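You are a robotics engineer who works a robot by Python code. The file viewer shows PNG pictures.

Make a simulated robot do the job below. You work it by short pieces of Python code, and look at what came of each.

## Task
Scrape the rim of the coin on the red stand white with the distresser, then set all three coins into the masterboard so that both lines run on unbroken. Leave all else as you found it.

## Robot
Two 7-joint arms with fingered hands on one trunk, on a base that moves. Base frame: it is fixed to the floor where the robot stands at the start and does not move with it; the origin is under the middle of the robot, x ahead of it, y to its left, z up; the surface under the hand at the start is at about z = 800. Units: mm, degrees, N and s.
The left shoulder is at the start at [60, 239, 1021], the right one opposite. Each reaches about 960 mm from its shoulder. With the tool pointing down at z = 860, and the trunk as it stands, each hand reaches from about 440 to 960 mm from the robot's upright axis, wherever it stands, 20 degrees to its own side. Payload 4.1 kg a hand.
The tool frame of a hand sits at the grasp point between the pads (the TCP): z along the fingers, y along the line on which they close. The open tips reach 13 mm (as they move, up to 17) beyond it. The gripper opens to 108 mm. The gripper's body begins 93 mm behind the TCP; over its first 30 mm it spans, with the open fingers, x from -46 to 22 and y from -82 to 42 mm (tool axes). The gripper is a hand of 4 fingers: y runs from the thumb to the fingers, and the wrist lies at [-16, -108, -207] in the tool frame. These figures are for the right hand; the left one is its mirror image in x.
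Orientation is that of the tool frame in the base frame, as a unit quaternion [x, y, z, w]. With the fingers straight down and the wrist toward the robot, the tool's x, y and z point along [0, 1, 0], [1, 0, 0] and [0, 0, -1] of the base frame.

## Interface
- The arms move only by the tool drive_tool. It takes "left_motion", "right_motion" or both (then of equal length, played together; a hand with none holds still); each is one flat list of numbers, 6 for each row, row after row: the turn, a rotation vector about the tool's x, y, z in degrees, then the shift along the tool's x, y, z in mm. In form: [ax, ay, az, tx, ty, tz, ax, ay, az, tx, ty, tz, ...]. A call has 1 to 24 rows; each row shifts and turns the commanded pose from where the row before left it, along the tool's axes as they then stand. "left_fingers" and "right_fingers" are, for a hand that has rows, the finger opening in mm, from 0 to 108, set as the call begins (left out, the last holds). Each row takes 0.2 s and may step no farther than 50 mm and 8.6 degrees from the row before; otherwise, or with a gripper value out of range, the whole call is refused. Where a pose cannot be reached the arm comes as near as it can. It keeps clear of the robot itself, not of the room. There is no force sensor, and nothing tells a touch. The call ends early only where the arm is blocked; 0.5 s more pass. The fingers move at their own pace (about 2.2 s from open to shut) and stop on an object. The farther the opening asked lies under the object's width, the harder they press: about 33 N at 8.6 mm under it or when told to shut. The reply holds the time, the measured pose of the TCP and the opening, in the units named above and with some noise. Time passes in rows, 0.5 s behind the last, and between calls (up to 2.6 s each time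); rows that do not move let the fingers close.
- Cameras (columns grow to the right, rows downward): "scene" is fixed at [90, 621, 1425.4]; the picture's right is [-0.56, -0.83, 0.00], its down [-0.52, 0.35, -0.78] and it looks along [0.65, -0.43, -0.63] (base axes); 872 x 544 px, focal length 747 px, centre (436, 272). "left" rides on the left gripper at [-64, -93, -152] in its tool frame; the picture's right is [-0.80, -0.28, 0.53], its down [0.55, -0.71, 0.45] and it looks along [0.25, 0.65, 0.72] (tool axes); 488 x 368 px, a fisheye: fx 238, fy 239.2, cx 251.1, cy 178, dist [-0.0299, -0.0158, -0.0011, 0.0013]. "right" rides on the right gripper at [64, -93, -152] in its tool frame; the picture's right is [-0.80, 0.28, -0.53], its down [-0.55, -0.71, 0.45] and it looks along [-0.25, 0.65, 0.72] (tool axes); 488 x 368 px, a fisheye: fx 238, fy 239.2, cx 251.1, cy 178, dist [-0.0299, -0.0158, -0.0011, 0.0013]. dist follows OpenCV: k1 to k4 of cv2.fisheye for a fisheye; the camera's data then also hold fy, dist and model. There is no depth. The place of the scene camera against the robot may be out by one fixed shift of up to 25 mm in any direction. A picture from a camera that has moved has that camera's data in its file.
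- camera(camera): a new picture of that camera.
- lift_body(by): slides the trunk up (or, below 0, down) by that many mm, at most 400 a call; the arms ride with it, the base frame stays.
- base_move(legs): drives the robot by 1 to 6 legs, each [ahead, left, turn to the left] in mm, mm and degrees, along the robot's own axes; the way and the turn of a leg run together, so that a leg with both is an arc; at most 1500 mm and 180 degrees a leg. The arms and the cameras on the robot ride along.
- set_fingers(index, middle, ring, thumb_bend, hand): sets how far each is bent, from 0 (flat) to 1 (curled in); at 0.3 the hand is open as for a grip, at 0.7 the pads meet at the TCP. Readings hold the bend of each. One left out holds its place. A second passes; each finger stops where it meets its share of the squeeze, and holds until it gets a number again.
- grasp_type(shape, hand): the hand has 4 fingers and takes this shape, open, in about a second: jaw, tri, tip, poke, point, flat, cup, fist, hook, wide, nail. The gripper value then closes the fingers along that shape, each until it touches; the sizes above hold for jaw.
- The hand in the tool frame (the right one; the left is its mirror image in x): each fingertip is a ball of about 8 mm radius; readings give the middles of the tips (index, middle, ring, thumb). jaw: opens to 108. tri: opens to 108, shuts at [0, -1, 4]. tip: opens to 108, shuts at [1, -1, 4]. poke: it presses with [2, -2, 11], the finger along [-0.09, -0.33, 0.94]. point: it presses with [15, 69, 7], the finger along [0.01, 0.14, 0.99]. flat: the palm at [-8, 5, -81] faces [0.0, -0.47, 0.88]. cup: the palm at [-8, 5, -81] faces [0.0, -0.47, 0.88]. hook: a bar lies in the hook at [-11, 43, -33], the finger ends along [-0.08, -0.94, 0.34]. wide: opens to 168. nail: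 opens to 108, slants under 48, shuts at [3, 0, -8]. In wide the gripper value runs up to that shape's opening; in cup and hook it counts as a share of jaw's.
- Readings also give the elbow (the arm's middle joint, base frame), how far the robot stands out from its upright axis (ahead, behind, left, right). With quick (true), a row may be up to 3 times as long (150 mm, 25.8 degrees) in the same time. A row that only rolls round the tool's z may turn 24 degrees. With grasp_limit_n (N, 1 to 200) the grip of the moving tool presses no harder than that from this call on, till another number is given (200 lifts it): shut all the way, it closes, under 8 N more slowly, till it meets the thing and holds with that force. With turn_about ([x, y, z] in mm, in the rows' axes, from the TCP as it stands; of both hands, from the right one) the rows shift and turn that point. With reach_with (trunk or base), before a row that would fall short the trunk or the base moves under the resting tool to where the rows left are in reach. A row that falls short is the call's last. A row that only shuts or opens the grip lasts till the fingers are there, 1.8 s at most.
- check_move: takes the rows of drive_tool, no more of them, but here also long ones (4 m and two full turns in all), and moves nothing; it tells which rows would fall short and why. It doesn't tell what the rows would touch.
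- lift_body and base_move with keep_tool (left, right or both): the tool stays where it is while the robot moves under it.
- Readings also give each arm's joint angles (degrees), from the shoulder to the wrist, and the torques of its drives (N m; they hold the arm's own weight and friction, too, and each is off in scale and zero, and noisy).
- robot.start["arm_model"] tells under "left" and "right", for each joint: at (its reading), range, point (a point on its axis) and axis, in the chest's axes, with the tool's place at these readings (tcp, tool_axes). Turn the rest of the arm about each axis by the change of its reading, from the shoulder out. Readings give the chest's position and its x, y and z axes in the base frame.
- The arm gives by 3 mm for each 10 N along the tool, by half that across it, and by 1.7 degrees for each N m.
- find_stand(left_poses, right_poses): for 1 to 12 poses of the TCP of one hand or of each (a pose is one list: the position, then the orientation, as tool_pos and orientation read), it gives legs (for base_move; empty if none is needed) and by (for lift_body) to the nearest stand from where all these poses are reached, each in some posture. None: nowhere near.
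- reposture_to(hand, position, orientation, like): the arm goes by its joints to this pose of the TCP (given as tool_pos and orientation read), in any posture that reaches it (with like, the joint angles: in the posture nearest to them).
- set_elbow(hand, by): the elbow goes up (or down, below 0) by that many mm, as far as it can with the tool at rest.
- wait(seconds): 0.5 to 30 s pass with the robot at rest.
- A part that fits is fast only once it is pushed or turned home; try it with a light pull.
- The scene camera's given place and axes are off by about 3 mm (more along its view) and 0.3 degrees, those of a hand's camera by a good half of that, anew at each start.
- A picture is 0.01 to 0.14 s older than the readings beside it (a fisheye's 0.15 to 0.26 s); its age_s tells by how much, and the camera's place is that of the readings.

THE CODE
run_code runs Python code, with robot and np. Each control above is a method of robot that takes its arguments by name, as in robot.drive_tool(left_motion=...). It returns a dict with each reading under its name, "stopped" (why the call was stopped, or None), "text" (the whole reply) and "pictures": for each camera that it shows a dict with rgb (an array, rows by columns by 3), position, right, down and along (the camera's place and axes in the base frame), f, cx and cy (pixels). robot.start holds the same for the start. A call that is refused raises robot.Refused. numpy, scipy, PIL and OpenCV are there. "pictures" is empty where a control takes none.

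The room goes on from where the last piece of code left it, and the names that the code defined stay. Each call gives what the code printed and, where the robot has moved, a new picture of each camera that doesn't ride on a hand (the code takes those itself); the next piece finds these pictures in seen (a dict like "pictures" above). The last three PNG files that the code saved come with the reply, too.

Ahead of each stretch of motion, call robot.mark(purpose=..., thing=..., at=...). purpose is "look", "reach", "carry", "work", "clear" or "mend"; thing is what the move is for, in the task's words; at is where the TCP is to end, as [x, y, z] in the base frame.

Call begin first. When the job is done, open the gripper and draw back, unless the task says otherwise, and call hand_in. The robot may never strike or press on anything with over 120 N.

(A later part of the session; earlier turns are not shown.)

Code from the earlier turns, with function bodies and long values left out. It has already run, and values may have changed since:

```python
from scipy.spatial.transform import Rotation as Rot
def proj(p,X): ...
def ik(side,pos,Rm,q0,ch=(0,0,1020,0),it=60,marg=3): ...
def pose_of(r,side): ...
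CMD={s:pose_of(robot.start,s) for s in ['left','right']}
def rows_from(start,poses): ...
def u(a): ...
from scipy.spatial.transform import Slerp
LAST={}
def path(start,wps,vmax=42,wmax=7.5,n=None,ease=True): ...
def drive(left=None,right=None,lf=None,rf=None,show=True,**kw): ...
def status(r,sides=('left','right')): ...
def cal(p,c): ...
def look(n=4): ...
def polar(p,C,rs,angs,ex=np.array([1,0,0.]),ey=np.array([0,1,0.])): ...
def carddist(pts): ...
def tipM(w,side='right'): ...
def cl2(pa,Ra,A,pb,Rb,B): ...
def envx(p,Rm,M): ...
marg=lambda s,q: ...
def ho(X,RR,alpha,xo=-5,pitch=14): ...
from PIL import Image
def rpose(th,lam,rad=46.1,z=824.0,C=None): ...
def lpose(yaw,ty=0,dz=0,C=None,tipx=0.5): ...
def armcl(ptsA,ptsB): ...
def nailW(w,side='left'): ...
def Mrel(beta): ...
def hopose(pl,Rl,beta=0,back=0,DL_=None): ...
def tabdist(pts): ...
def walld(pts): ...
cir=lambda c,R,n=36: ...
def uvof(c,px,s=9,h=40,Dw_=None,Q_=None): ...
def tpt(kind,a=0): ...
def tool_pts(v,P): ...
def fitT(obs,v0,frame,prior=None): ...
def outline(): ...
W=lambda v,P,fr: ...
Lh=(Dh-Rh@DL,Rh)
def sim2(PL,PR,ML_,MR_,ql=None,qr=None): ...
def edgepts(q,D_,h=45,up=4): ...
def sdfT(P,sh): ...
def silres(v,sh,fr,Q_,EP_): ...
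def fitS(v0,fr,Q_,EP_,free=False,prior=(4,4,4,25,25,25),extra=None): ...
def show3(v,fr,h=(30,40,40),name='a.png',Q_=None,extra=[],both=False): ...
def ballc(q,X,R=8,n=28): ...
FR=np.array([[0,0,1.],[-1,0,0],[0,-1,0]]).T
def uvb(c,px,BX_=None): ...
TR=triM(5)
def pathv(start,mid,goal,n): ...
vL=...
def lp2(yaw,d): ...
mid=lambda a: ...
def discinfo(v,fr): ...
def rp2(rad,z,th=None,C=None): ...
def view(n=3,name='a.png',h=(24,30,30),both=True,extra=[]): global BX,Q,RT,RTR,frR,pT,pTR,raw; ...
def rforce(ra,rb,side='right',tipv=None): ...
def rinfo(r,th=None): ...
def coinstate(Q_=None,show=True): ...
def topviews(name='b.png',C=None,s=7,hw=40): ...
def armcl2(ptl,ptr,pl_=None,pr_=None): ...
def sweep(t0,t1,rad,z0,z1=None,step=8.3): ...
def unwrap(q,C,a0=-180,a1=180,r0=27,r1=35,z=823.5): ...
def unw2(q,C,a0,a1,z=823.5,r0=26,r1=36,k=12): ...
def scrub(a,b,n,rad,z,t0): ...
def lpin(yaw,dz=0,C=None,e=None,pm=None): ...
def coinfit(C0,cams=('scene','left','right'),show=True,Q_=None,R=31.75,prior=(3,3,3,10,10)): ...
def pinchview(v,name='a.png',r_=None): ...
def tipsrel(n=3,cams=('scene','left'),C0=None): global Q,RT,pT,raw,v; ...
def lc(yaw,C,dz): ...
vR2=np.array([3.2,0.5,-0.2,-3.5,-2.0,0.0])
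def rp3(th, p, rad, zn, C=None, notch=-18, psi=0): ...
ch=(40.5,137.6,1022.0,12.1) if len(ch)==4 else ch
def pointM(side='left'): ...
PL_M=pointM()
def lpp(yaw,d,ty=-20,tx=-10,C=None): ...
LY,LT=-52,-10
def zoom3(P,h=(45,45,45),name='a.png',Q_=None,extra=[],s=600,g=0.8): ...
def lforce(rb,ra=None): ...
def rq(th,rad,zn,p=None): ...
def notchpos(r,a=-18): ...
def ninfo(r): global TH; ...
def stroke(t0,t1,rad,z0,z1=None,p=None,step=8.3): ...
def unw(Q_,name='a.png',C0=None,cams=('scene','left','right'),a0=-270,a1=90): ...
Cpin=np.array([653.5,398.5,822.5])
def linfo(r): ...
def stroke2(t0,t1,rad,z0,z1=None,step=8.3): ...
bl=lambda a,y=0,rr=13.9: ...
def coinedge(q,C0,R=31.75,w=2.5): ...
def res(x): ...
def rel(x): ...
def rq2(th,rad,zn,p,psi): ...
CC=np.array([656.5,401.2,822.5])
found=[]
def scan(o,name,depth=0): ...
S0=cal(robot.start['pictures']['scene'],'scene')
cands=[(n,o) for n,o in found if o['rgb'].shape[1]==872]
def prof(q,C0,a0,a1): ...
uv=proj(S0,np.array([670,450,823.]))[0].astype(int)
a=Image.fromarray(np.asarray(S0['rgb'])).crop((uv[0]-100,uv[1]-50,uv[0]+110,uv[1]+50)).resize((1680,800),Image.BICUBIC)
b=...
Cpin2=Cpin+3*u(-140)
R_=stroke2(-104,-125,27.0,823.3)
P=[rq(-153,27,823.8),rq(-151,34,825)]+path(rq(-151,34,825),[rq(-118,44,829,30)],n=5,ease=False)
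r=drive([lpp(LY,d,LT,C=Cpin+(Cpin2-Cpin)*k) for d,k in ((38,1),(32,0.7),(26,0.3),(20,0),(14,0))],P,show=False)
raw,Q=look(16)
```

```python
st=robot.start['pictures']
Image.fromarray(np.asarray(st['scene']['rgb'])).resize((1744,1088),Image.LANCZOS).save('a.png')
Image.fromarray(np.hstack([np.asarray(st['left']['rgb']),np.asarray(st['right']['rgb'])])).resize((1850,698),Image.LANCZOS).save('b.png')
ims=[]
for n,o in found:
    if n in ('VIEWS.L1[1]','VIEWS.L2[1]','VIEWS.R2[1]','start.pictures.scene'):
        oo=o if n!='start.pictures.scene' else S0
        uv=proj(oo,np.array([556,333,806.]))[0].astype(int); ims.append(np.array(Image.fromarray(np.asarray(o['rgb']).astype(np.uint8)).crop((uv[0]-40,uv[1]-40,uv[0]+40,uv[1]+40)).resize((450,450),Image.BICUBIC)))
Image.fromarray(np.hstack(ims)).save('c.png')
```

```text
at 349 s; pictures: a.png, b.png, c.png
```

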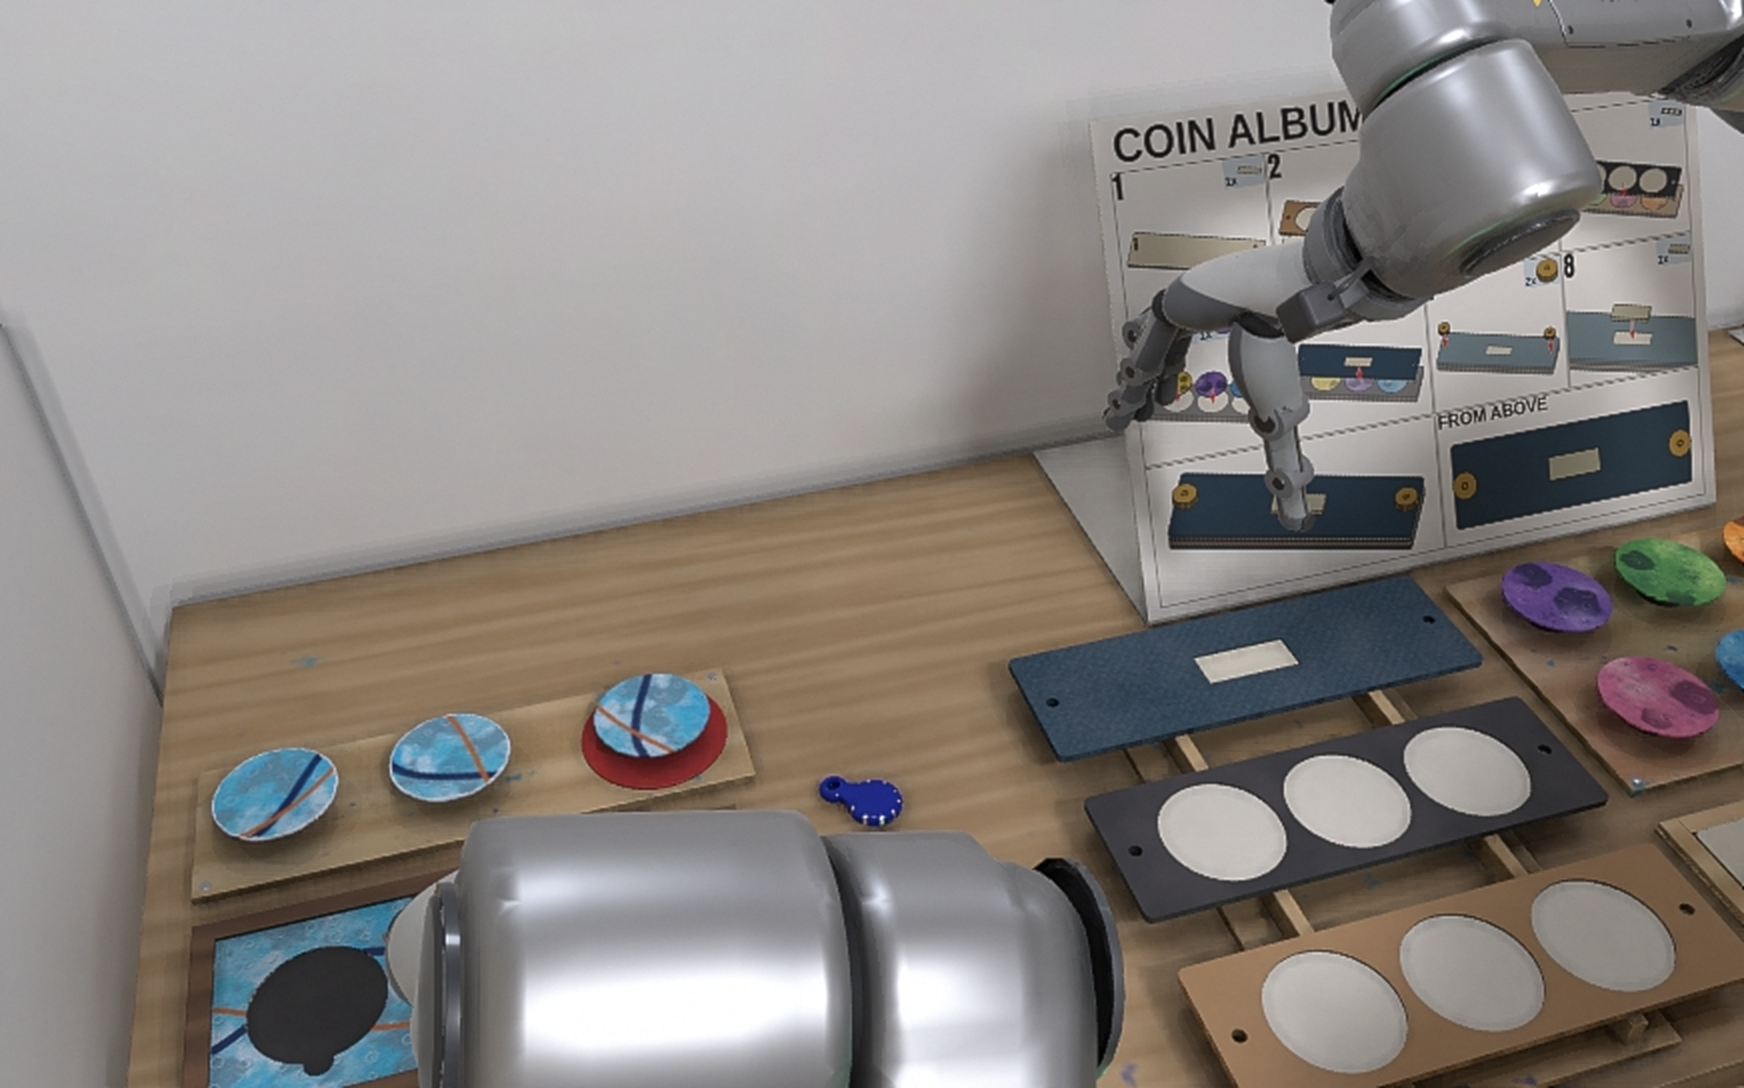

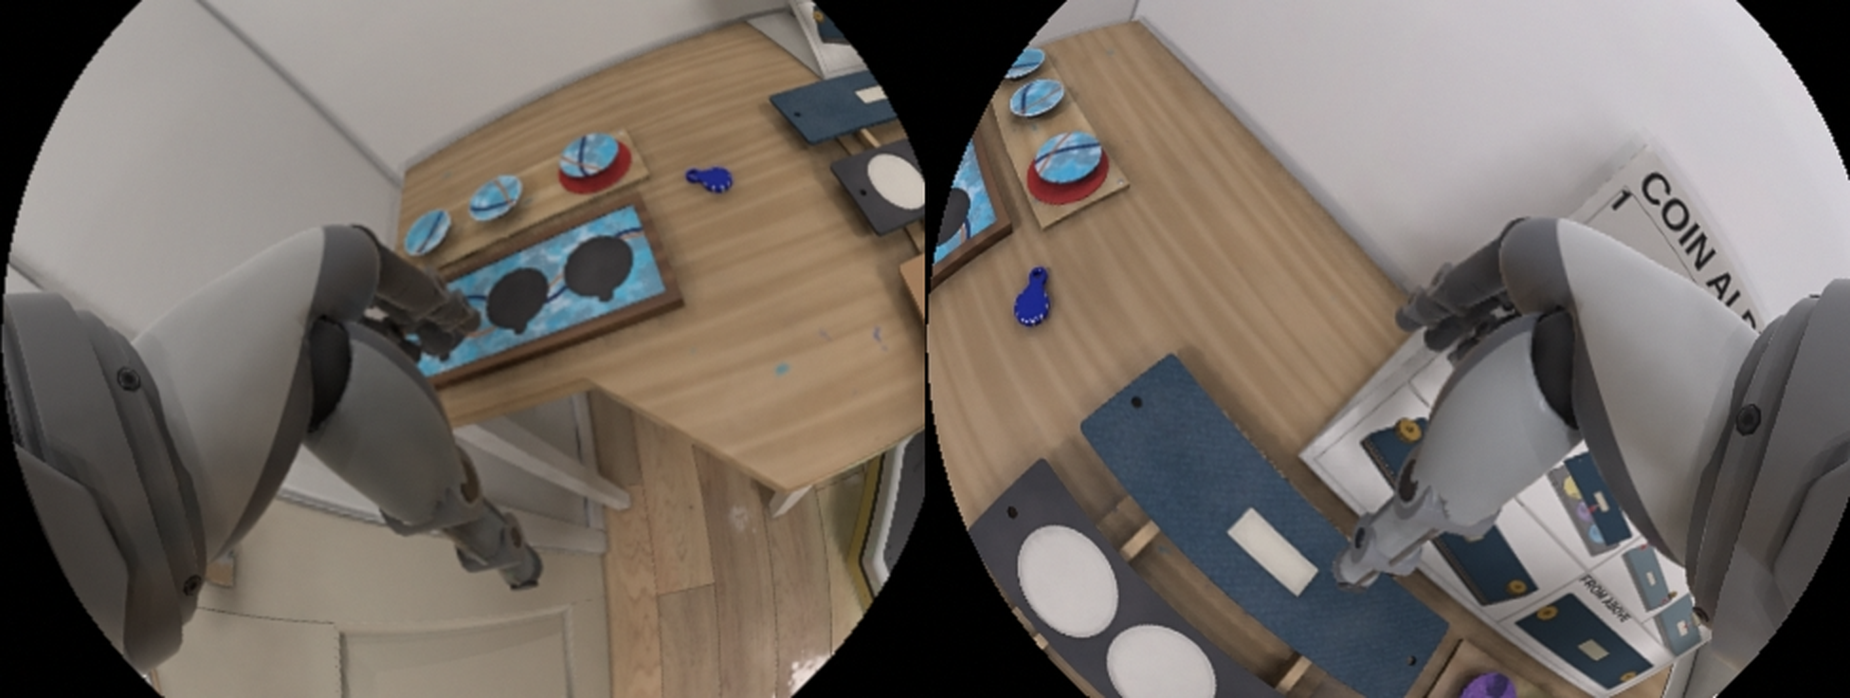

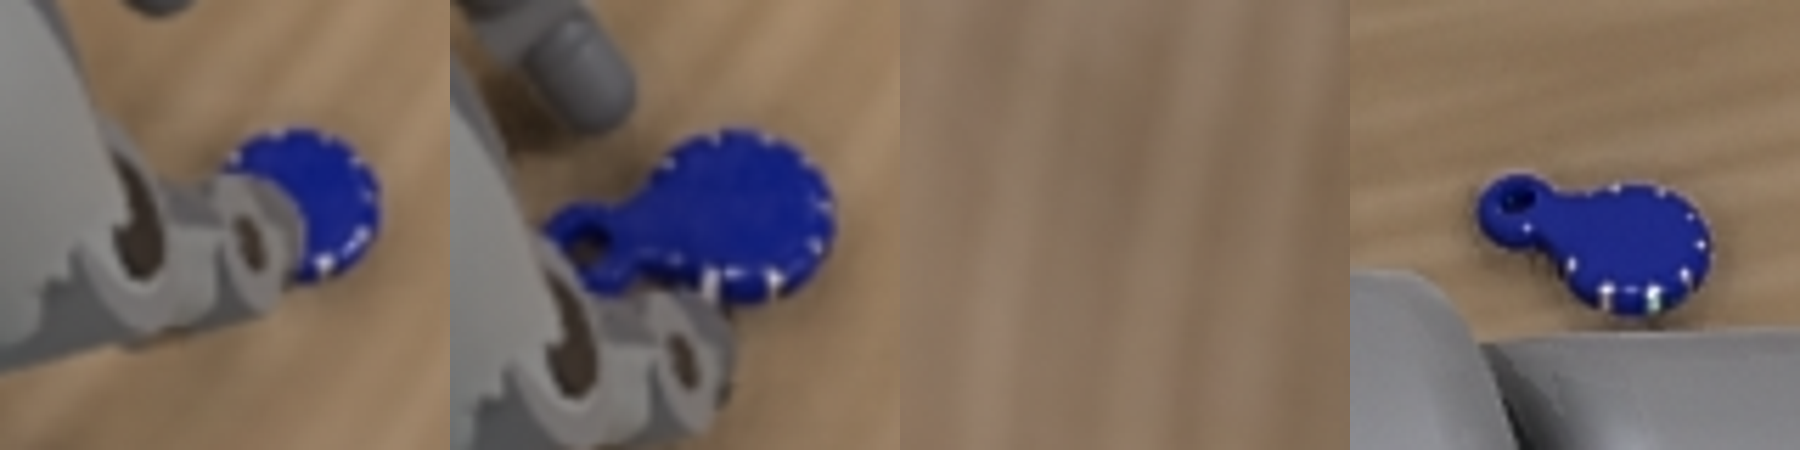

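```python
r=LAST['r']; pR,Rr=pose_of(r,'right'); frR=(pR,Rr@FR); D_=W(vR2,np.zeros((1,3)),frR)[0]
EP={c:edgepts(Q[c],D_-8*frR[1][:,0],h=45)[0] for c in Q}
v1,_=fitS(vR2+[-2,0,0,0,0,20],frR,Q,EP,prior=(3,3,2,10,10,25))
v2,_=fitS(vR2+[-2,0,0,0,0,-20],frR,Q,EP,prior=(3,3,2,10,10,25))
def showT(v,Q_,fr,name='a.png',h=30):
    ex=[(W(v,np.array([bl(a,y) for a in (18,-18,-54,-90,-126) for y in (-2.5,0,2.5)]),fr),(255,0,0)),(W(v,outline(),fr),(0,255,0))]
    zoom3(W(v,np.array([[-8,0,0.]]),fr)[0],(h,h,h),extra=ex,name=name,g=0.6,Q_=Q_)
showT(v1,Q,frR); Pz=W(v1,np.array([[-8,0,0.]]),frR)[0]; zoom3(Pz,(30,30,30),name='b.png',g=0.6)
print(r['right_fingertips'],r['right_bend'])
```

```text
v [ 0.1  1.  -0.  -3.5 -1.9 19.6] sd [0.2 0.3 0.  2.5 0.6 0.6] shape [14.7  3.4  1.6 24.7  7.5  6. ] rms 2.04 192
v [ -2.6  -0.7  -1.4  -4.6  -3.1 -17.2] sd [0.3 0.2 0.4 3.2 0.8 0.9] shape [14.7  3.4  1.6 24.7  7.5  6. ] rms 2.33 192
[[9.2, 8.6, 3.7], [-8.6, 9.9, 4.2], [-27.7, -4.9, -70.6], [0.8, -10.3, 1.7]] [0.69, 0.69, 1.0, 0.68]
at 349 s; pictures: a.png, b.png
```

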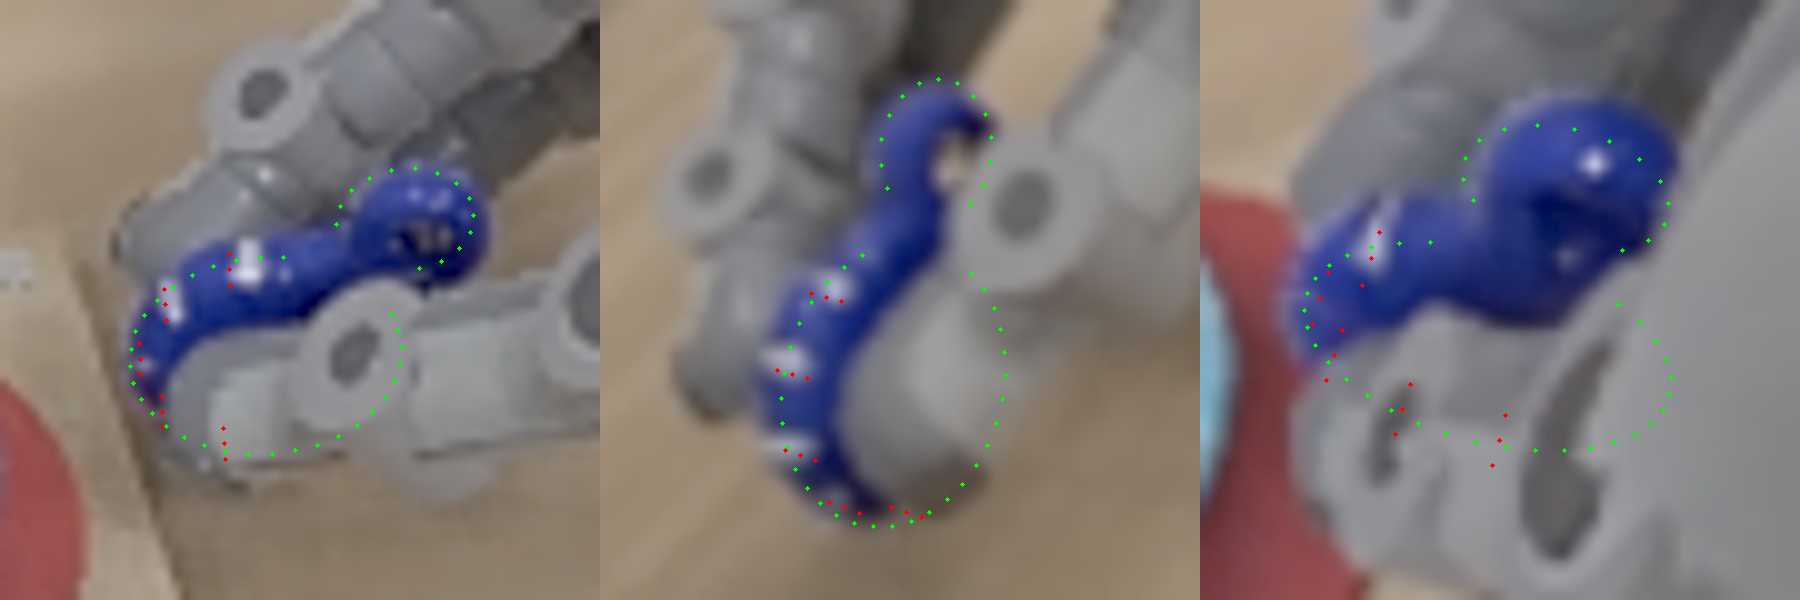

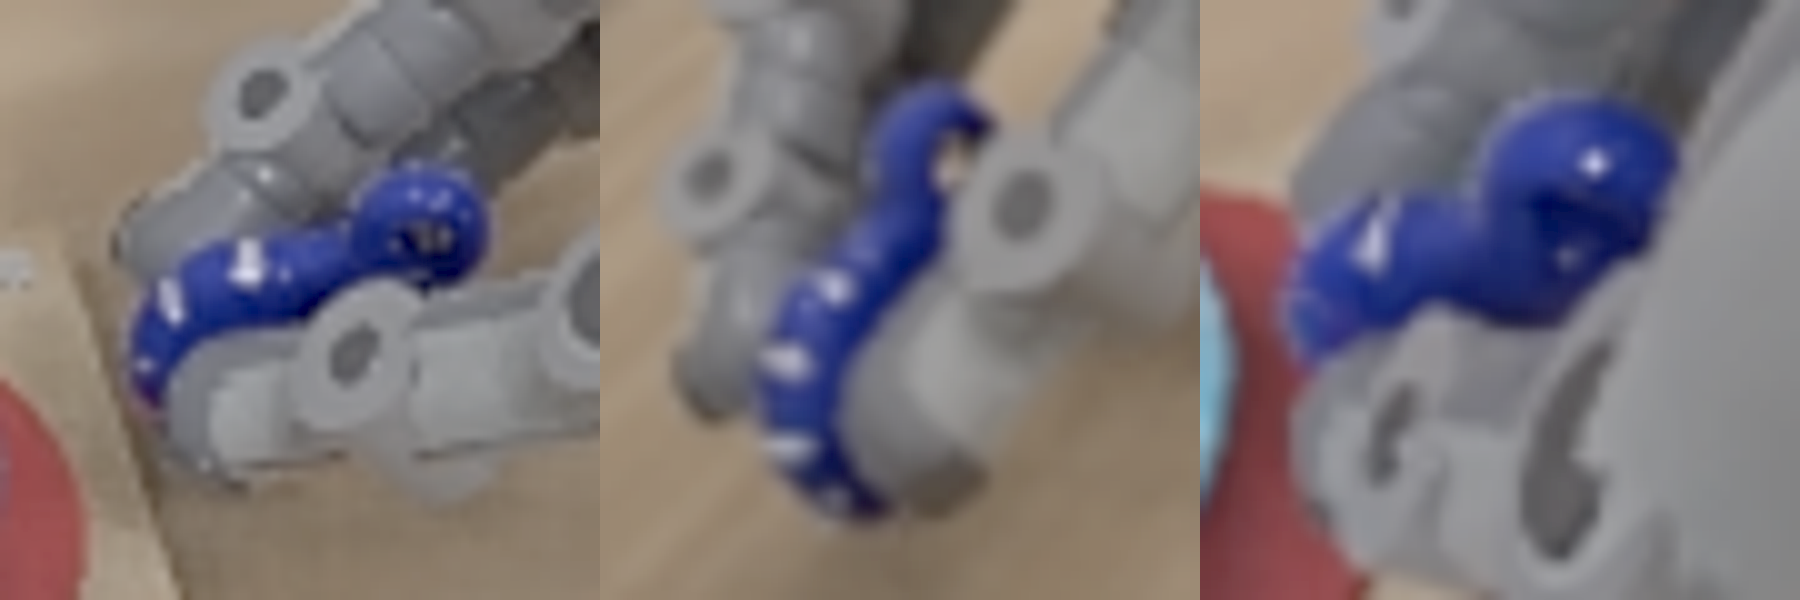

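```python
C0s=np.array([655.4,402.3,822.5])
def rpt(th,p,rad=31.8,zn=822.5,psi=0,C=None,DD=np.array([1.,0,4.])):
    C=CC if C is None else C; n=-u(th+psi); Z=np.array([0,0,1.]); pr=np.radians(p)
    z=np.cos(pr)*n-np.sin(pr)*Z; x=np.sin(pr)*n+np.cos(pr)*Z; Rm=np.stack([x,np.cross(z,x),z],1)
    D=np.array([C[0],C[1],zn])+rad*u(th)-15*n
    return D-Rm@DD,Rm
TP=tipM(6)
CC=C0s.copy()
qr0=np.array(LAST['r']['right_joint angles']); ql0=np.array(LAST['r']['left_joint angles'])
Ls={}
for yaw in (-30,-52,-75,-100):
    ps=lpp(yaw,7,-10); ql,el,ptl=ik('left',*ps,ql0,ch); Ls[yaw]=(ps,ptl); print(yaw,round(el),walld(ptl))
for p in (40,54,66):
    print('pitch',p); qs,_,_=ik('right',*rpt(-118,p),qr0,ch)
    for rng_ in (range(-110,-30,12),range(-134,-230,-12)):
        q=qs.copy()
        for th in rng_:
            ps=rpt(th,p); q,e,pts=ik('right',*ps,q,ch)
            print('  ',th,'e',round(e),'m',marg('right',q),q.round(),'env',envx(*ps,TP)[:2],'card',carddist(pts),'tab',tabdist(pts),'hh',[(round(cl2(*Ls[y][0],PL_M,*ps,TP)[0]),round(armcl(Ls[y][1],pts))) for y in Ls])
```

```text
-30 0 184
-52 0 110
-75 0 80
-100 0 74
pitch 40
   -110 e 0 m 21 [ 116.   24. -114.  108. -143.   60.    8.] env (np.float64(8.4), 'coinR') card 204 tab 113 hh [(32, 331), (32, 386), (32, 417), (32, 353)]
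   -98 e 0 m 11 [ 115.   30. -116.  108. -153.   48.    5.] env (np.float64(8.4), 'coinR') card 160 tab 113 hh [(32, 363), (32, 411), (32, 442), (32, 387)]
   -86 e 0 m 3 [ 111.   35. -115.  105. -161.   34.   -2.] env (np.float64(8.4), 'coinR') card 117 tab 113 hh [(32, 391), (32, 432), (32, 457), (32, 412)]
   -74 e 0 m 5 [ 105.   39. -111.   97. -159.   16.  -18.] env (np.float64(8.4), 'coinR') card 77 tab 113 hh [(32, 415), (32, 447), (32, 464), (32, 430)]
   -62 e 0 m 3 [ 105.   38. -112.   87. -161.   -3.  -23.] env (np.float64(8.4), 'coinR') card 50 tab 113 hh [(32, 435), (32, 458), (32, 465), (32, 436)]
   -50 e 0 m 3 [ 104.   33. -115.   74. -161.  -22.  -28.] env (np.float64(8.4), 'coinR') card 38 tab 113 hh [(32, 450), (32, 464), (32, 461), (32, 433)]
   -38 e 0 m 3 [ 102.   26. -117.   58. -161.  -42.  -31.] env (np.float64(-26.3), 'back') card 45 tab 113 hh [(32, 460), (32, 465), (32, 453), (32, 419)]
   -134 e 0 m 35 [ 116.   13. -109.   98. -124.   80.   13.] env (np.float64(8.4), 'coinR') card 257 tab 145 hh [(32, 257), (32, 323), (32, 344), (32, 267)]
   -146 e 0 m 27 [ 115.    7. -107.   89. -115.   88.   15.] env (np.float64(8.4), 'coinR') card 270 tab 145 hh [(27, 216), (32, 283), (32, 299), (32, 221)]
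   -158 e 0 m 19 [ 114.    2. -105.   78. -108.   96.   16.] env (np.float64(8.4), 'coinR') card 279 tab 145 hh [(-5, 173), (32, 239), (32, 252), (32, 176)]
   -170 e 0 m 12 [ 112.   -5. -104.   64. -103.  103.   16.] env (np.float64(8.3), 'frame') card 290 tab 145 hh [(-38, 130), (21, 193), (32, 205), (32, 135)]
   -182 e 0 m 6 [ 110.  -12. -105.   47.  -99.  109.   13.] env (np.float64(6.1), 'frame') card 304 tab 146 hh [(-48, 88), (-12, 147), (32, 159), (32, 103)]
   -194 e 7 m 3 [ 109.  -20. -112.   26.  -90.  112.    9.] env (np.float64(4.4), 'frame') card 328 tab 150 hh [(-80, 56), (-40, 108), (18, 125), (32, 83)]
   -206 e 36 m 3 [ 110.  -20. -117.   22.  -79.  112.   13.] env (np.float64(4.3), 'frame') card 327 tab 150 hh [(-79, 32), (-54, 92), (-15, 111), (32, 67)]
   -218 e 63 m 3 [ 110.  -20. -125.   19.  -66.  112.   18.] env (np.float64(4.3), 'frame') card 324 tab 165 hh [(-47, 16), (-83, 80), (-41, 104), (21, 53)]
pitch 54
   -110 e 0 m 32 [ 120.   23. -115.   99. -122.   54.  -14.] env (np.float64(8.4), 'coinR') card 230 tab 151 hh [(32, 295), (32, 349), (32, 378), (32, 314)]
   -98 e 0 m 30 [ 119.   28. -117.  100. -129.   43.  -21.] env (np.float64(8.4), 'coinR') card 194 tab 151 hh [(32, 326), (32, 374), (32, 404), (32, 347)]
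   -86 e 0 m 28 [ 118.   31. -119.   97. -133.   29.  -29.] env (np.float64(8.4), 'coinR') card 159 tab 151 hh [(32, 354), (32, 395), (32, 421), (32, 373)]
   -74 e 0 m 22 [ 118.   30. -125.   92. -134.   12.  -36.] env (np.float64(8.4), 'coinR') card 128 tab 151 hh [(32, 378), (32, 411), (32, 430), (32, 391)]
   -62 e 0 m 16 [ 119.   27. -131.   84. -136.   -5.  -38.] env (np.float64(8.4), 'coinR') card 109 tab 151 hh [(32, 398), (32, 423), (32, 433), (32, 401)]
   -50 e 0 m 14 [ 117.   24. -133.   74. -142.  -21.  -38.] env (np.float64(8.4), 'coinR') card 100 tab 151 hh [(32, 414), (32, 430), (32, 431), (32, 401)]
   -38 e 0 m 14 [ 114.   21. -133.   63. -149.  -36.  -39.] env (np.float64(6.2), 'back') card 100 tab 151 hh [(32, 425), (32, 433), (32, 424), (32, 393)]
   -134 e 0 m 35 [ 121.   13. -112.   90. -106.   72.   -5.] env (np.float64(8.4), 'coinR') card 278 tab 183 hh [(32, 223), (32, 288), (32, 309), (32, 234)]
   -146 e 0 m 31 [ 120.    8. -111.   82.  -99.   80.   -2.] env (np.float64(8.4), 'coinR') card 291 tab 183 hh [(8, 182), (32, 249), (32, 267), (32, 191)]
   -158 e 0 m 25 [ 119.    2. -110.   72.  -92.   88.    1.] env (np.float64(8.4), 'coinR') card 300 tab 168 hh [(-34, 140), (32, 207), (32, 223), (32, 148)]
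   -170 e 0 m 20 [ 117.   -3. -110.   59.  -86.   95.    2.] env (np.float64(8.4), 'coinR') card 307 tab 168 hh [(-68, 97), (0, 163), (32, 180), (32, 109)]
   -182 e 0 m 12 [ 114.  -10. -111.   43.  -82.  103.    1.] env (np.float64(8.4), 'coinR') card 313 tab 168 hh [(-84, 52), (-41, 119), (32, 137), (32, 74)]
   -194 e 1 m 3 [ 109.  -20. -117.   18.  -77.  112.   -4.] env (np.float64(8.4), 'coinR') card 325 tab 168 hh [(-126, 11), (-71, 79), (-3, 101), (32, 48)]
   -206 e 27 m 3 [ 110.  -20. -126.   15.  -63.  112.    2.] env (np.float64(8.4), 'coinR') card 322 tab 180 hh [(-96, 21), (-91, 73), (-44, 97), (32, 44)]
   -218 e 51 m 3 [ 110.  -20. -141.   13.  -42.  112.    9.] env (np.float64(8.4), 'coinR') card 314 tab 192 hh [(-52, 44), (-130, 75), (-71, 100), (0, 42)]
pitch 66
   -110 e 0 m 31 [ 121.   21. -116.   91. -105.   55.  -35.] env (np.float64(8.2), 'coinR') card 245 tab 208 hh [(32, 261), (32, 314), (32, 342), (31, 278)]
   -98 e 0 m 31 [ 120.   25. -116.   93. -110.   45.  -44.] env (np.float64(8.2), 'coinR') card 216 tab 176 hh [(32, 291), (32, 338), (32, 367), (31, 309)]
   -86 e 0 m 30 [ 118.   29. -117.   91. -110.   35.  -58.] env (np.float64(8.2), 'coinR') card 185 tab 176 hh [(32, 319), (32, 359), (32, 386), (31, 335)]
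   -74 e 0 m 27 [ 116.   31. -120.   87. -100.   23.  -80.] env (np.float64(8.2), 'coinR') card 154 tab 176 hh [(32, 342), (32, 376), (32, 397), (32, 354)]
   -62 e 0 m 32 [ 108.   35. -115.   81.  -77.   19. -120.] env (np.float64(8.2), 'coinR') card 108 tab 176 hh [(32, 363), (32, 389), (32, 402), (32, 367)]
   -50 e 0 m 18 [  95.   37.  -99.   74.  -65.   28. -154.] env (np.float64(8.2), 'coinR') card 61 tab 176 hh [(32, 379), (32, 398), (32, 402), (32, 371)]
   -38 e 5 m 3 [  73.   28.  -57.   64.  -90.   56. -169.] env (np.float64(8.2), 'coinR') card 7 tab 132 hh [(32, 388), (32, 400), (32, 397), (28, 367)]
   -134 e 0 m 33 [ 122.   12. -114.   82.  -92.   71.  -23.] env (np.float64(8.2), 'coinR') card 283 tab 208 hh [(28, 193), (32, 254), (32, 277), (31, 206)]
   -146 e 0 m 30 [ 121.    7. -114.   74.  -86.   79.  -18.] env (np.float64(8.2), 'coinR') card 295 tab 208 hh [(-5, 156), (32, 219), (32, 239), (32, 168)]
   -158 e 0 m 25 [ 120.    2. -114.   65.  -79.   86.  -15.] env (np.float64(8.2), 'coinR') card 303 tab 193 hh [(-32, 118), (22, 181), (32, 201), (32, 130)]
   -170 e 0 m 20 [ 118.   -3. -114.   53.  -74.   94.  -12.] env (np.float64(8.2), 'coinR') card 307 tab 193 hh [(-56, 81), (-10, 143), (32, 163), (32, 96)]
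   -182 e 0 m 12 [ 114.   -9. -116.   37.  -70.  103.  -11.] env (np.float64(8.2), 'coinR') card 310 tab 193 hh [(-87, 49), (-35, 105), (19, 128), (32, 65)]
   -194 e 2 m 3 [ 110.  -20. -135.   12.  -52.  112.  -16.] env (np.float64(8.2), 'coinR') card 316 tab 194 hh [(-93, 43), (-62, 75), (-13, 99), (32, 41)]
   -206 e 24 m 3 [ 109.  -20. -144.   10.  -39.  112.   -7.] env (np.float64(8.2), 'coinR') card 310 tab 199 hh [(-67, 54), (-91, 77), (-37, 100), (22, 44)]
   -218 e 47 m 3 [ 107.  -20. -144.    8.  -35.  112.    3.] env (np.float64(8.2), 'coinR') card 302 tab 201 hh [(-38, 62), (-91, 78), (-65, 102), (-11, 49)]
at 349 s; pictures: none, as the robot has not moved
```

```python
print('vL',vL)
CC=np.array([652.8,404.8,822.5])
vR3=v1.copy(); DR=FR@vR3[:3]; print(DR)
Rho=hopose(*Lh); Rback=hopose(*Lh,back=55); print(Rho[0],Rback[0],CMD['right'][0],CMD['left'][0])
NL46=nailW(46)
print(cl2(*Lh,NL46,*Rho,TR),cl2(*Lh,nailW(28),*Rho,TR))
Ls=Slerp([0,1],Rot.from_matrix([CMD['left'][1],Lh[1]]))
PL1=[lpp(LY,d,LT,C=Cpin+[-2,2,0]) for d in (6,0,-8)]
PL2=path(PL1[-1],[(np.array([618,440,868.]),Ls(0.3).as_matrix())],n=3,ease=False)
PL3=path(PL2[-1],[(np.array([603,385,885.]),Ls(0.75).as_matrix()),Lh],n=7)
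PR1=path(CMD['right'],[Rback],n=8)
ql,qr=sim2(PL1+PL2,PR1[:6],PL_M,TR)
ql,qr=sim2(PL3,PR1[6:],nailW(108),TR,ql,qr)
ql,qr=sim2([Lh],[hopose(*Lh,back=b) for b in (40,30,20,10,0)],NL46,TR,ql,qr)
```

```text
vL [-1.  -0.5  2.4  1.2  0.6 -1.6]
[-1.   0.   0.1]
[596.  347.9 885.4] [585.4 308.5 922.2] [629.1 348.3 832. ] [621.5 459.4 802.6]
(np.float64(2.4), 'curl', 'thumb') (np.float64(2.4), 'curl', 'thumb')
0 e 0 0 m 32 23 hh 40.9 index thumb env -6.4 coinR 11.6 album card 221 tab 175 wall 109 arms 384
1 e 0 0 m 32 30 hh 48.4 index index env -0.4 coinR 21.5 album card 225 tab 181 wall 110 arms 379
2 e 0 0 m 32 35 hh 58.5 index index env 7.6 coinR 29.1 album card 226 tab 189 wall 110 arms 375
3 e 0 0 m 31 37 hh 64.4 index index env 25.0 coinR 35.9 album card 224 tab 196 wall 110 arms 370
4 e 0 0 m 30 40 hh 72.3 index index env 42.1 coinR 46.1 album card 220 tab 202 wall 110 arms 368
5 e 0 0 m 29 42 hh 81.5 index index env 58.4 coinR 60.2 album card 213 tab 209 wall 111 arms 369
0 e 0 0 m 29 44 hh 102.2 index thumb env 42.2 frame 72.3 album card 206 tab 208 wall 111 arms 372
1 e 0 0 m 30 45 hh 99.8 index thumb env 47.0 frame 77.5 album card 203 tab 206 wall 113 arms 368
2 e 0 0 m 26 45 hh 90.8 index thumb env 51.3 frame 77.5 album card 203 tab 200 wall 120 arms 355
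3 e 0 0 m 22 45 hh 81.5 index index env 52.9 frame 77.5 album card 203 tab 192 wall 134 arms 341
4 e 0 0 m 19 45 hh 69.3 curl thumb env 53.5 frame 77.5 album card 203 tab 182 wall 148 arms 327
5 e 0 0 m 14 45 hh 55.6 curl thumb env 60.6 frame 77.5 album card 203 tab 188 wall 157 arms 315
6 e 0 0 m 12 45 hh 49.4 curl thumb env 62.4 table 77.5 album card 203 tab 183 wall 160 arms 310
0 e 0 0 m 12 46 hh 27.3 index index env 63.1 coinR 69.3 album card 198 tab 183 wall 160 arms 296
1 e 0 0 m 12 47 hh 19.5 index index env 63.1 coinR 64.4 album card 195 tab 183 wall 160 arms 288
2 e 0 0 m 12 49 hh 13.1 index index env 63.1 coinR 60.7 album card 192 tab 183 wall 160 arms 279
3 e 0 0 m 12 50 hh 9.2 index index env 63.1 coinR 58.1 album card 189 tab 183 wall 160 arms 270
4 e 0 0 m 12 51 hh 2.4 curl thumb env 63.1 coinR 57.0 album card 186 tab 183 wall 160 arms 261
at 349 s; pictures: none, as the robot has not moved
```

```python
robot.mark(purpose='mend',thing='distresser',at=[float(x) for x in Lh[0]])
r=drive(PL1+PL2,PR1[:6],show=False)
r=robot.grasp_type(shape='nail',hand='left'); LAST['r']=r
eR2=np.array([-1.0,-1.0,2.5]); eL2=np.array([0.6,0.3,1.2])
def ho(back,d=np.zeros(3),beta=0):
    p,Rm=hopose(Lh[0]+eL2,Lh[1],beta=beta,back=back); return p-eR2+Lh[1]@d,Rm
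PRx=PR1[6:]+[Rback]*3+[ho(45),ho(32),ho(22)]
r=drive(PL3+[Lh],PRx,lf=46)
raw,Q=look(10)
def discrel(r,v):
    pR,Rr=pose_of(r,'right'); pl,Rl=pose_of(r,'left'); D=pR+Rr@(FR@v[:3]); return (D-pl)@Rl
print(discrel(r,vR3))
pR,Rr=pose_of(r,'right'); frR=(pR,Rr@FR); showT(vR3,Q,frR,h=45)
```

```text
Traceback (most recent call last):
  File "code261", line 2, in <module>
    r=drive(PL1+PL2,PR1[:6],show=False)
  File "code15", line 27, in drive
    r=robot.drive_tool(**a); LAST['r']=r
Refused: row 3 steps farther than a row can; nothing moved
at 349 s; pictures: scene
```

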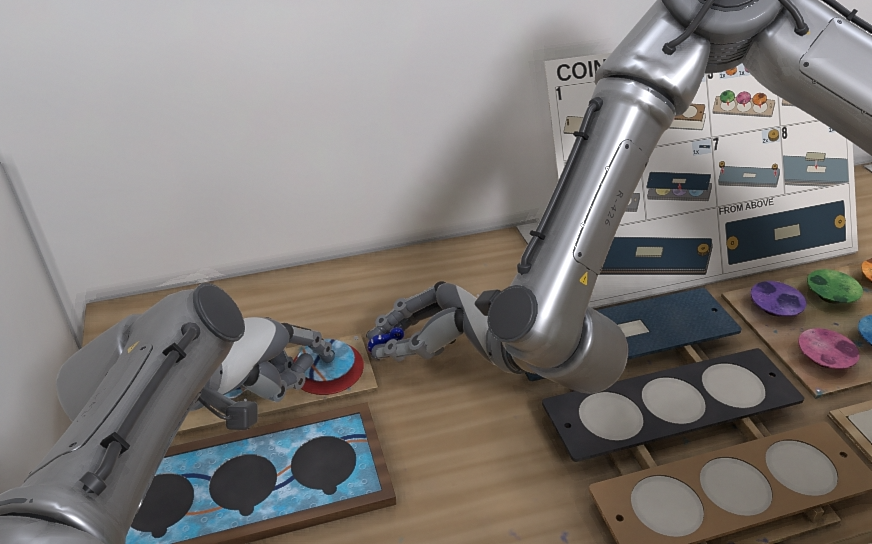

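```python
def steps(s,P):
    R_=np.array(rows_from(CMD[s] if isinstance(s,str) else s,P)).reshape(-1,6); return np.linalg.norm(R_[:,:3],axis=1).max().round(1),np.linalg.norm(R_[:,3:],axis=1).max().round(1)
eR2=np.array([-1.0,-1.0,2.5]); eL2=np.array([0.6,0.3,1.2])
def ho(back,d=np.zeros(3),beta=0):
    p,Rm=hopose(Lh[0]+eL2,Lh[1],beta=beta,back=back); return p-eR2+Lh[1]@d,Rm
PR1=path(CMD['right'],[Rback],n=10); PL3=path(PL2[-1],[(np.array([603,385,885.]),Ls(0.75).as_matrix()),Lh],n=8)
print(steps('left',PL1+PL2+PL3),steps('right',PR1))
assert max(steps('left',PL1+PL2+PL3)[0],steps('right',PR1)[0])<8.6
r=drive(PL1+PL2,PR1[:6],show=False)
r=robot.grasp_type(shape='nail',hand='left'); LAST['r']=r
PRx=PR1[6:]+[Rback]*2+[ho(45),ho(32),ho(22)]
r=drive(PL3+[Lh],PRx,lf=46)
raw,Q=look(10)
def discrel(r,v):
    pR,Rr=pose_of(r,'right'); pl,Rl=pose_of(r,'left'); D=pR+Rr@(FR@v[:3]); return (D-pl)@Rl
print(discrel(r,vR3))
pR,Rr=pose_of(r,'right'); frR=(pR,Rr@FR); showT(vR3,Q,frR,h=45)
```

```text
(np.float64(6.1), np.float64(17.2)) (np.float64(7.2), np.float64(13.2))
t 356.0 stopped None chest [40.0, 136.8, 1025.2]
left [594.6 348.2 883.2] err [0.1 1.8 1.8] rot [-0.2 -0.  -0.1] w 45.8 tips [[-0.1, 30.0, -7.7], [10.6, -3.9, -50.2], [27.4, -7.4, -58.4], [2.1, -30.6, -9.0]] bend [0.59, 0.93, 0.95, 0.3] 
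   q [115.4, 67.1, -125.7, 129.2, 153.9, 24.5, 2.7] tau [19.0, 2.38, 9.59, -2.69, -0.65, 0.7, 0.1]
right [590.2 334.5 899.8] err [-3.1  1.1  1. ] rot [0.2 0.3 0.2] w 3.9 tips [[9.2, 8.6, 3.7], [-8.6, 9.9, 4.2], [-27.7, -4.9, -70.6], [0.4, -10.2, 2.3]] bend [0.69, 0.69, 1.0, 0.68] 
   q [111.1, 37.7, -94.9, 96.1, -82.5, 64.4, 1.0] tau [28.09, 5.7, 5.74, -3.18, 0.46, -0.35, -0.2]
[-21.7  -0.6  -2.7]
at 356 s; pictures: scene, a.png
```

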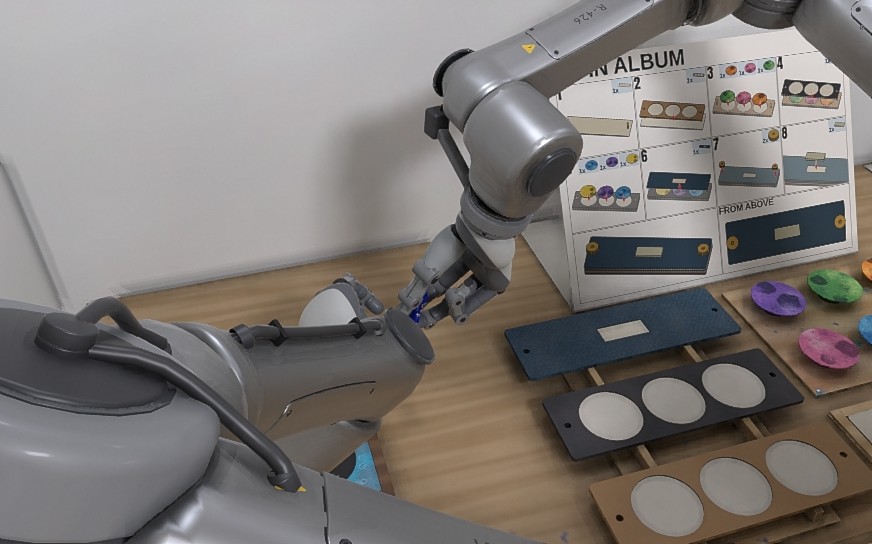

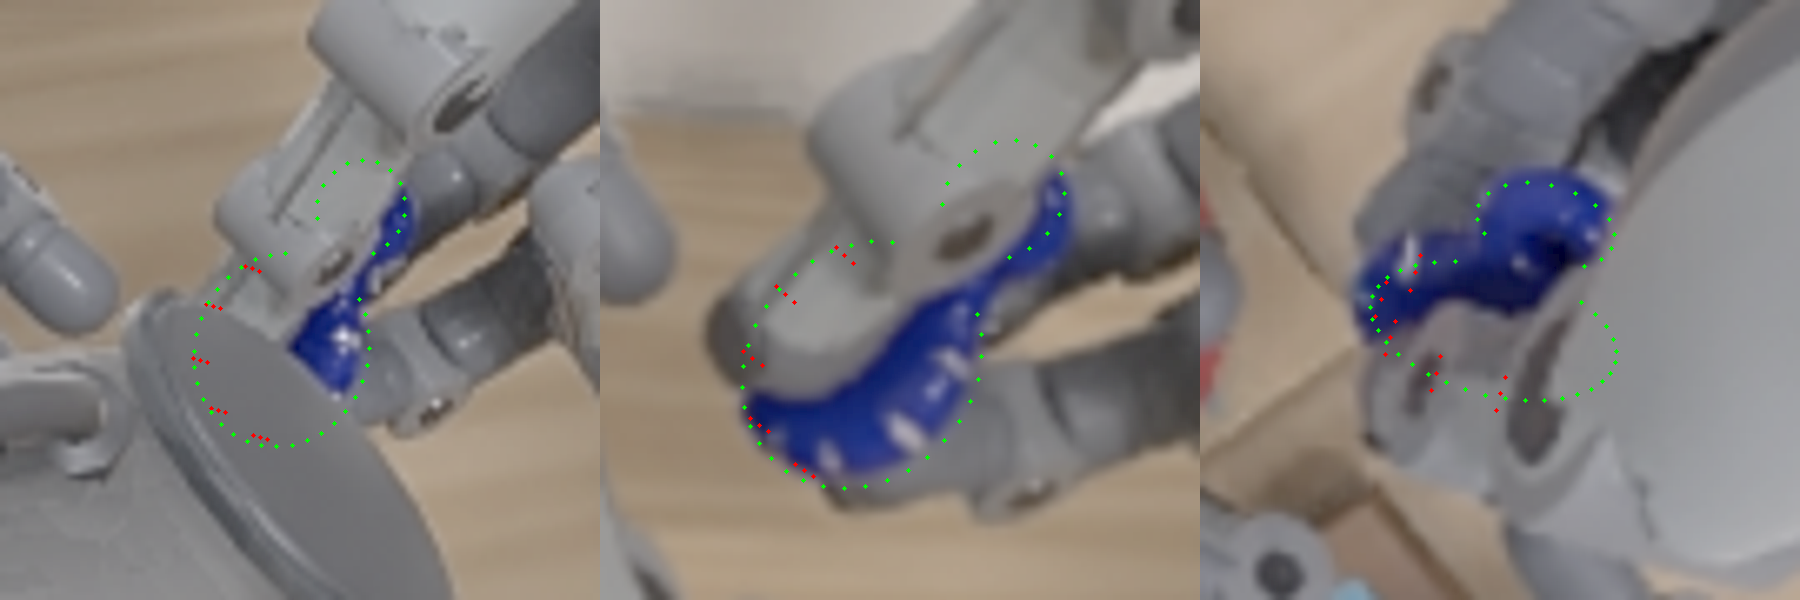

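```python
d0=discrel(r,vR3); tgt=np.array([0.0,0.0,-3.6]); dd=Lh[1]@(tgt-d0)
p0,R0_=CMD['right']
r=drive(None,[(p0+dd*k,R0_) for k in (0.35,0.7,0.9,1.0)])
print(discrel(r,vR3)); raw,Q=look(12)
pR,Rr=pose_of(r,'right'); frR=(pR,Rr@FR); pl,Rl=pose_of(r,'left')
tipsL=pl+np.array(r['left_fingertips'])[[0,3]]@Rl.T
ex=[(W(vR3,np.array([bl(a,y) for a in (90,54,18,-18,-54,-90,-126) for y in (-2.5,0,2.5)]),frR),(255,0,0)),(W(vR3,outline(),frR),(0,255,0)),(tipsL,(255,255,0))]
zoom3(pl,(55,55,55),extra=ex,g=0.7)
```

```text
t 357.3 stopped None chest [40.1, 136.8, 1025.2]
right [595.8 349.1 887.3] err [-2.1 -0.6  2.2] rot [0.2 0.3 0.2] w 3.9 tips [[9.2, 8.6, 3.7], [-8.6, 9.9, 4.2], [-27.7, -4.9, -70.6], [0.4, -10.2, 2.3]] bend [0.69, 0.69, 1.0, 0.68] 
   q [110.1, 35.0, -95.2, 93.3, -83.2, 63.9, 0.9] tau [28.81, 6.35, 6.49, -1.86, 0.44, -0.28, 0.0]
[-1.6  1.3 -3.2]
at 357 s; pictures: scene, a.png
```

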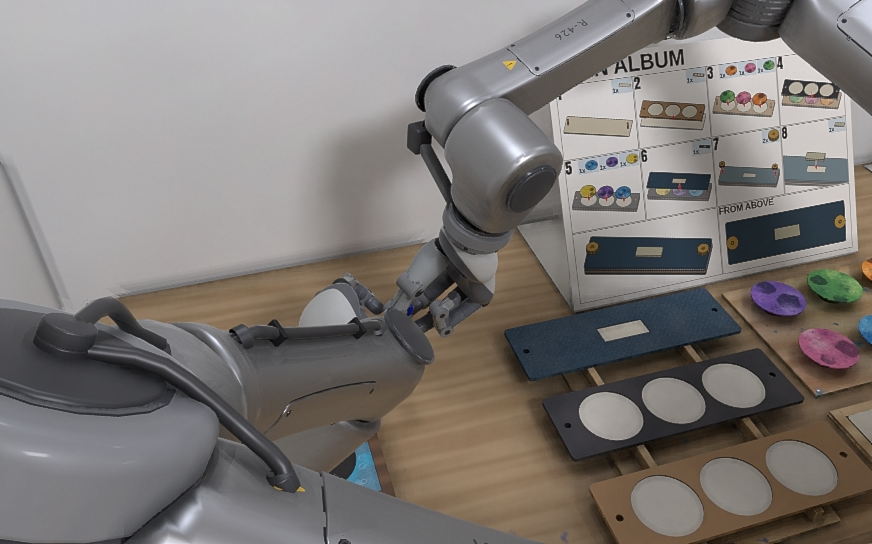

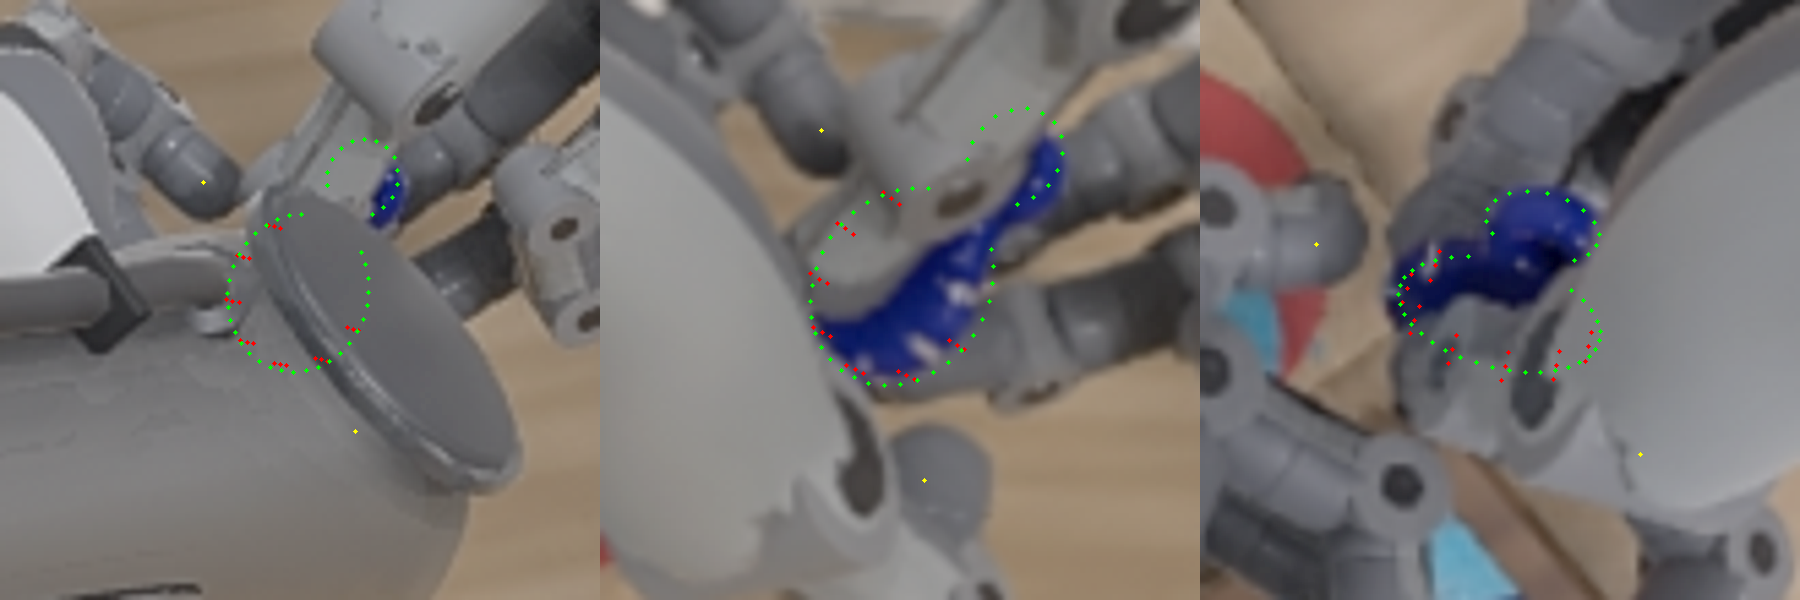

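```python
p0,R0_=CMD['right']
r=drive(None,[(p0+Lh[1]@np.array([1.8,-1.5,-0.3]),R0_)],show=False); print(discrel(r,vR3))
r=drive([CMD['left']]*3,None,lf=0,grasp_limit_n=6)
r=robot.wait(seconds=0.5); LAST['r']=r; status(r); print(discrel(r,vR3))
raw,Q=look(12)
pR,Rr=pose_of(r,'right'); frR=(pR,Rr@FR); pl,Rl=pose_of(r,'left')
tipsL=pl+np.array(r['left_fingertips'])[[0,3]]@Rl.T
ex=[(W(vR3,outline(),frR),(0,255,0)),(tipsL,(255,255,0))]
zoom3(pl,(45,45,45),extra=ex,g=0.7)
```

```text
[-0.   1.  -3.8]
t 360.1 stopped None chest [40.1, 136.8, 1025.2]
left [594.6 348.1 883.2] err [0.1 1.7 1.8] rot [-0.2 -0.  -0.1] w 26.0 tips [[-0.7, 22.0, -8.2], [9.1, -4.0, -60.0], [26.6, -7.5, -67.4], [0.1, -20.3, -8.7]] bend [0.68, 0.99, 1.0, 0.29] 
   q [115.5, 67.1, -125.7, 129.2, 154.0, 24.5, 2.7] tau [19.96, 2.48, 9.99, -2.12, -0.6, 0.63, 0.1]
t 360.6 stopped None chest [40.1, 136.8, 1025.2]
left [594.6 348.  883.2] err [0.1 1.6 1.8] rot [-0.2 -0.  -0.1] w 26.1 tips [[-0.7, 22.0, -8.2], [8.9, -1.6, -63.6], [26.9, -5.2, -70.8], [0.1, -20.3, -8.7]] bend [0.68, 1.0, 1.0, 0.29] 
   q [115.5, 67.1, -125.7, 129.2, 154.0, 24.5, 2.7] tau [19.56, 2.68, 9.5, -1.99, -0.65, 0.53, 0.12]
right [595.7 350.8 886.5] err [-1.1 -0.4  2.8] rot [0.2 0.3 0.2] w 3.9 tips [[9.2, 8.6, 3.7], [-8.6, 9.9, 4.2], [-27.7, -4.9, -70.6], [0.4, -10.2, 2.3]] bend [0.69, 0.69, 1.0, 0.68] 
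   q [110.1, 34.6, -95.2, 93.1, -83.3, 63.9, 1.1] tau [28.87, 5.6, 5.76, -2.18, 0.48, -0.24, -0.05]
[ 0.1  1.  -4. ]
at 361 s; pictures: scene, a.png
```

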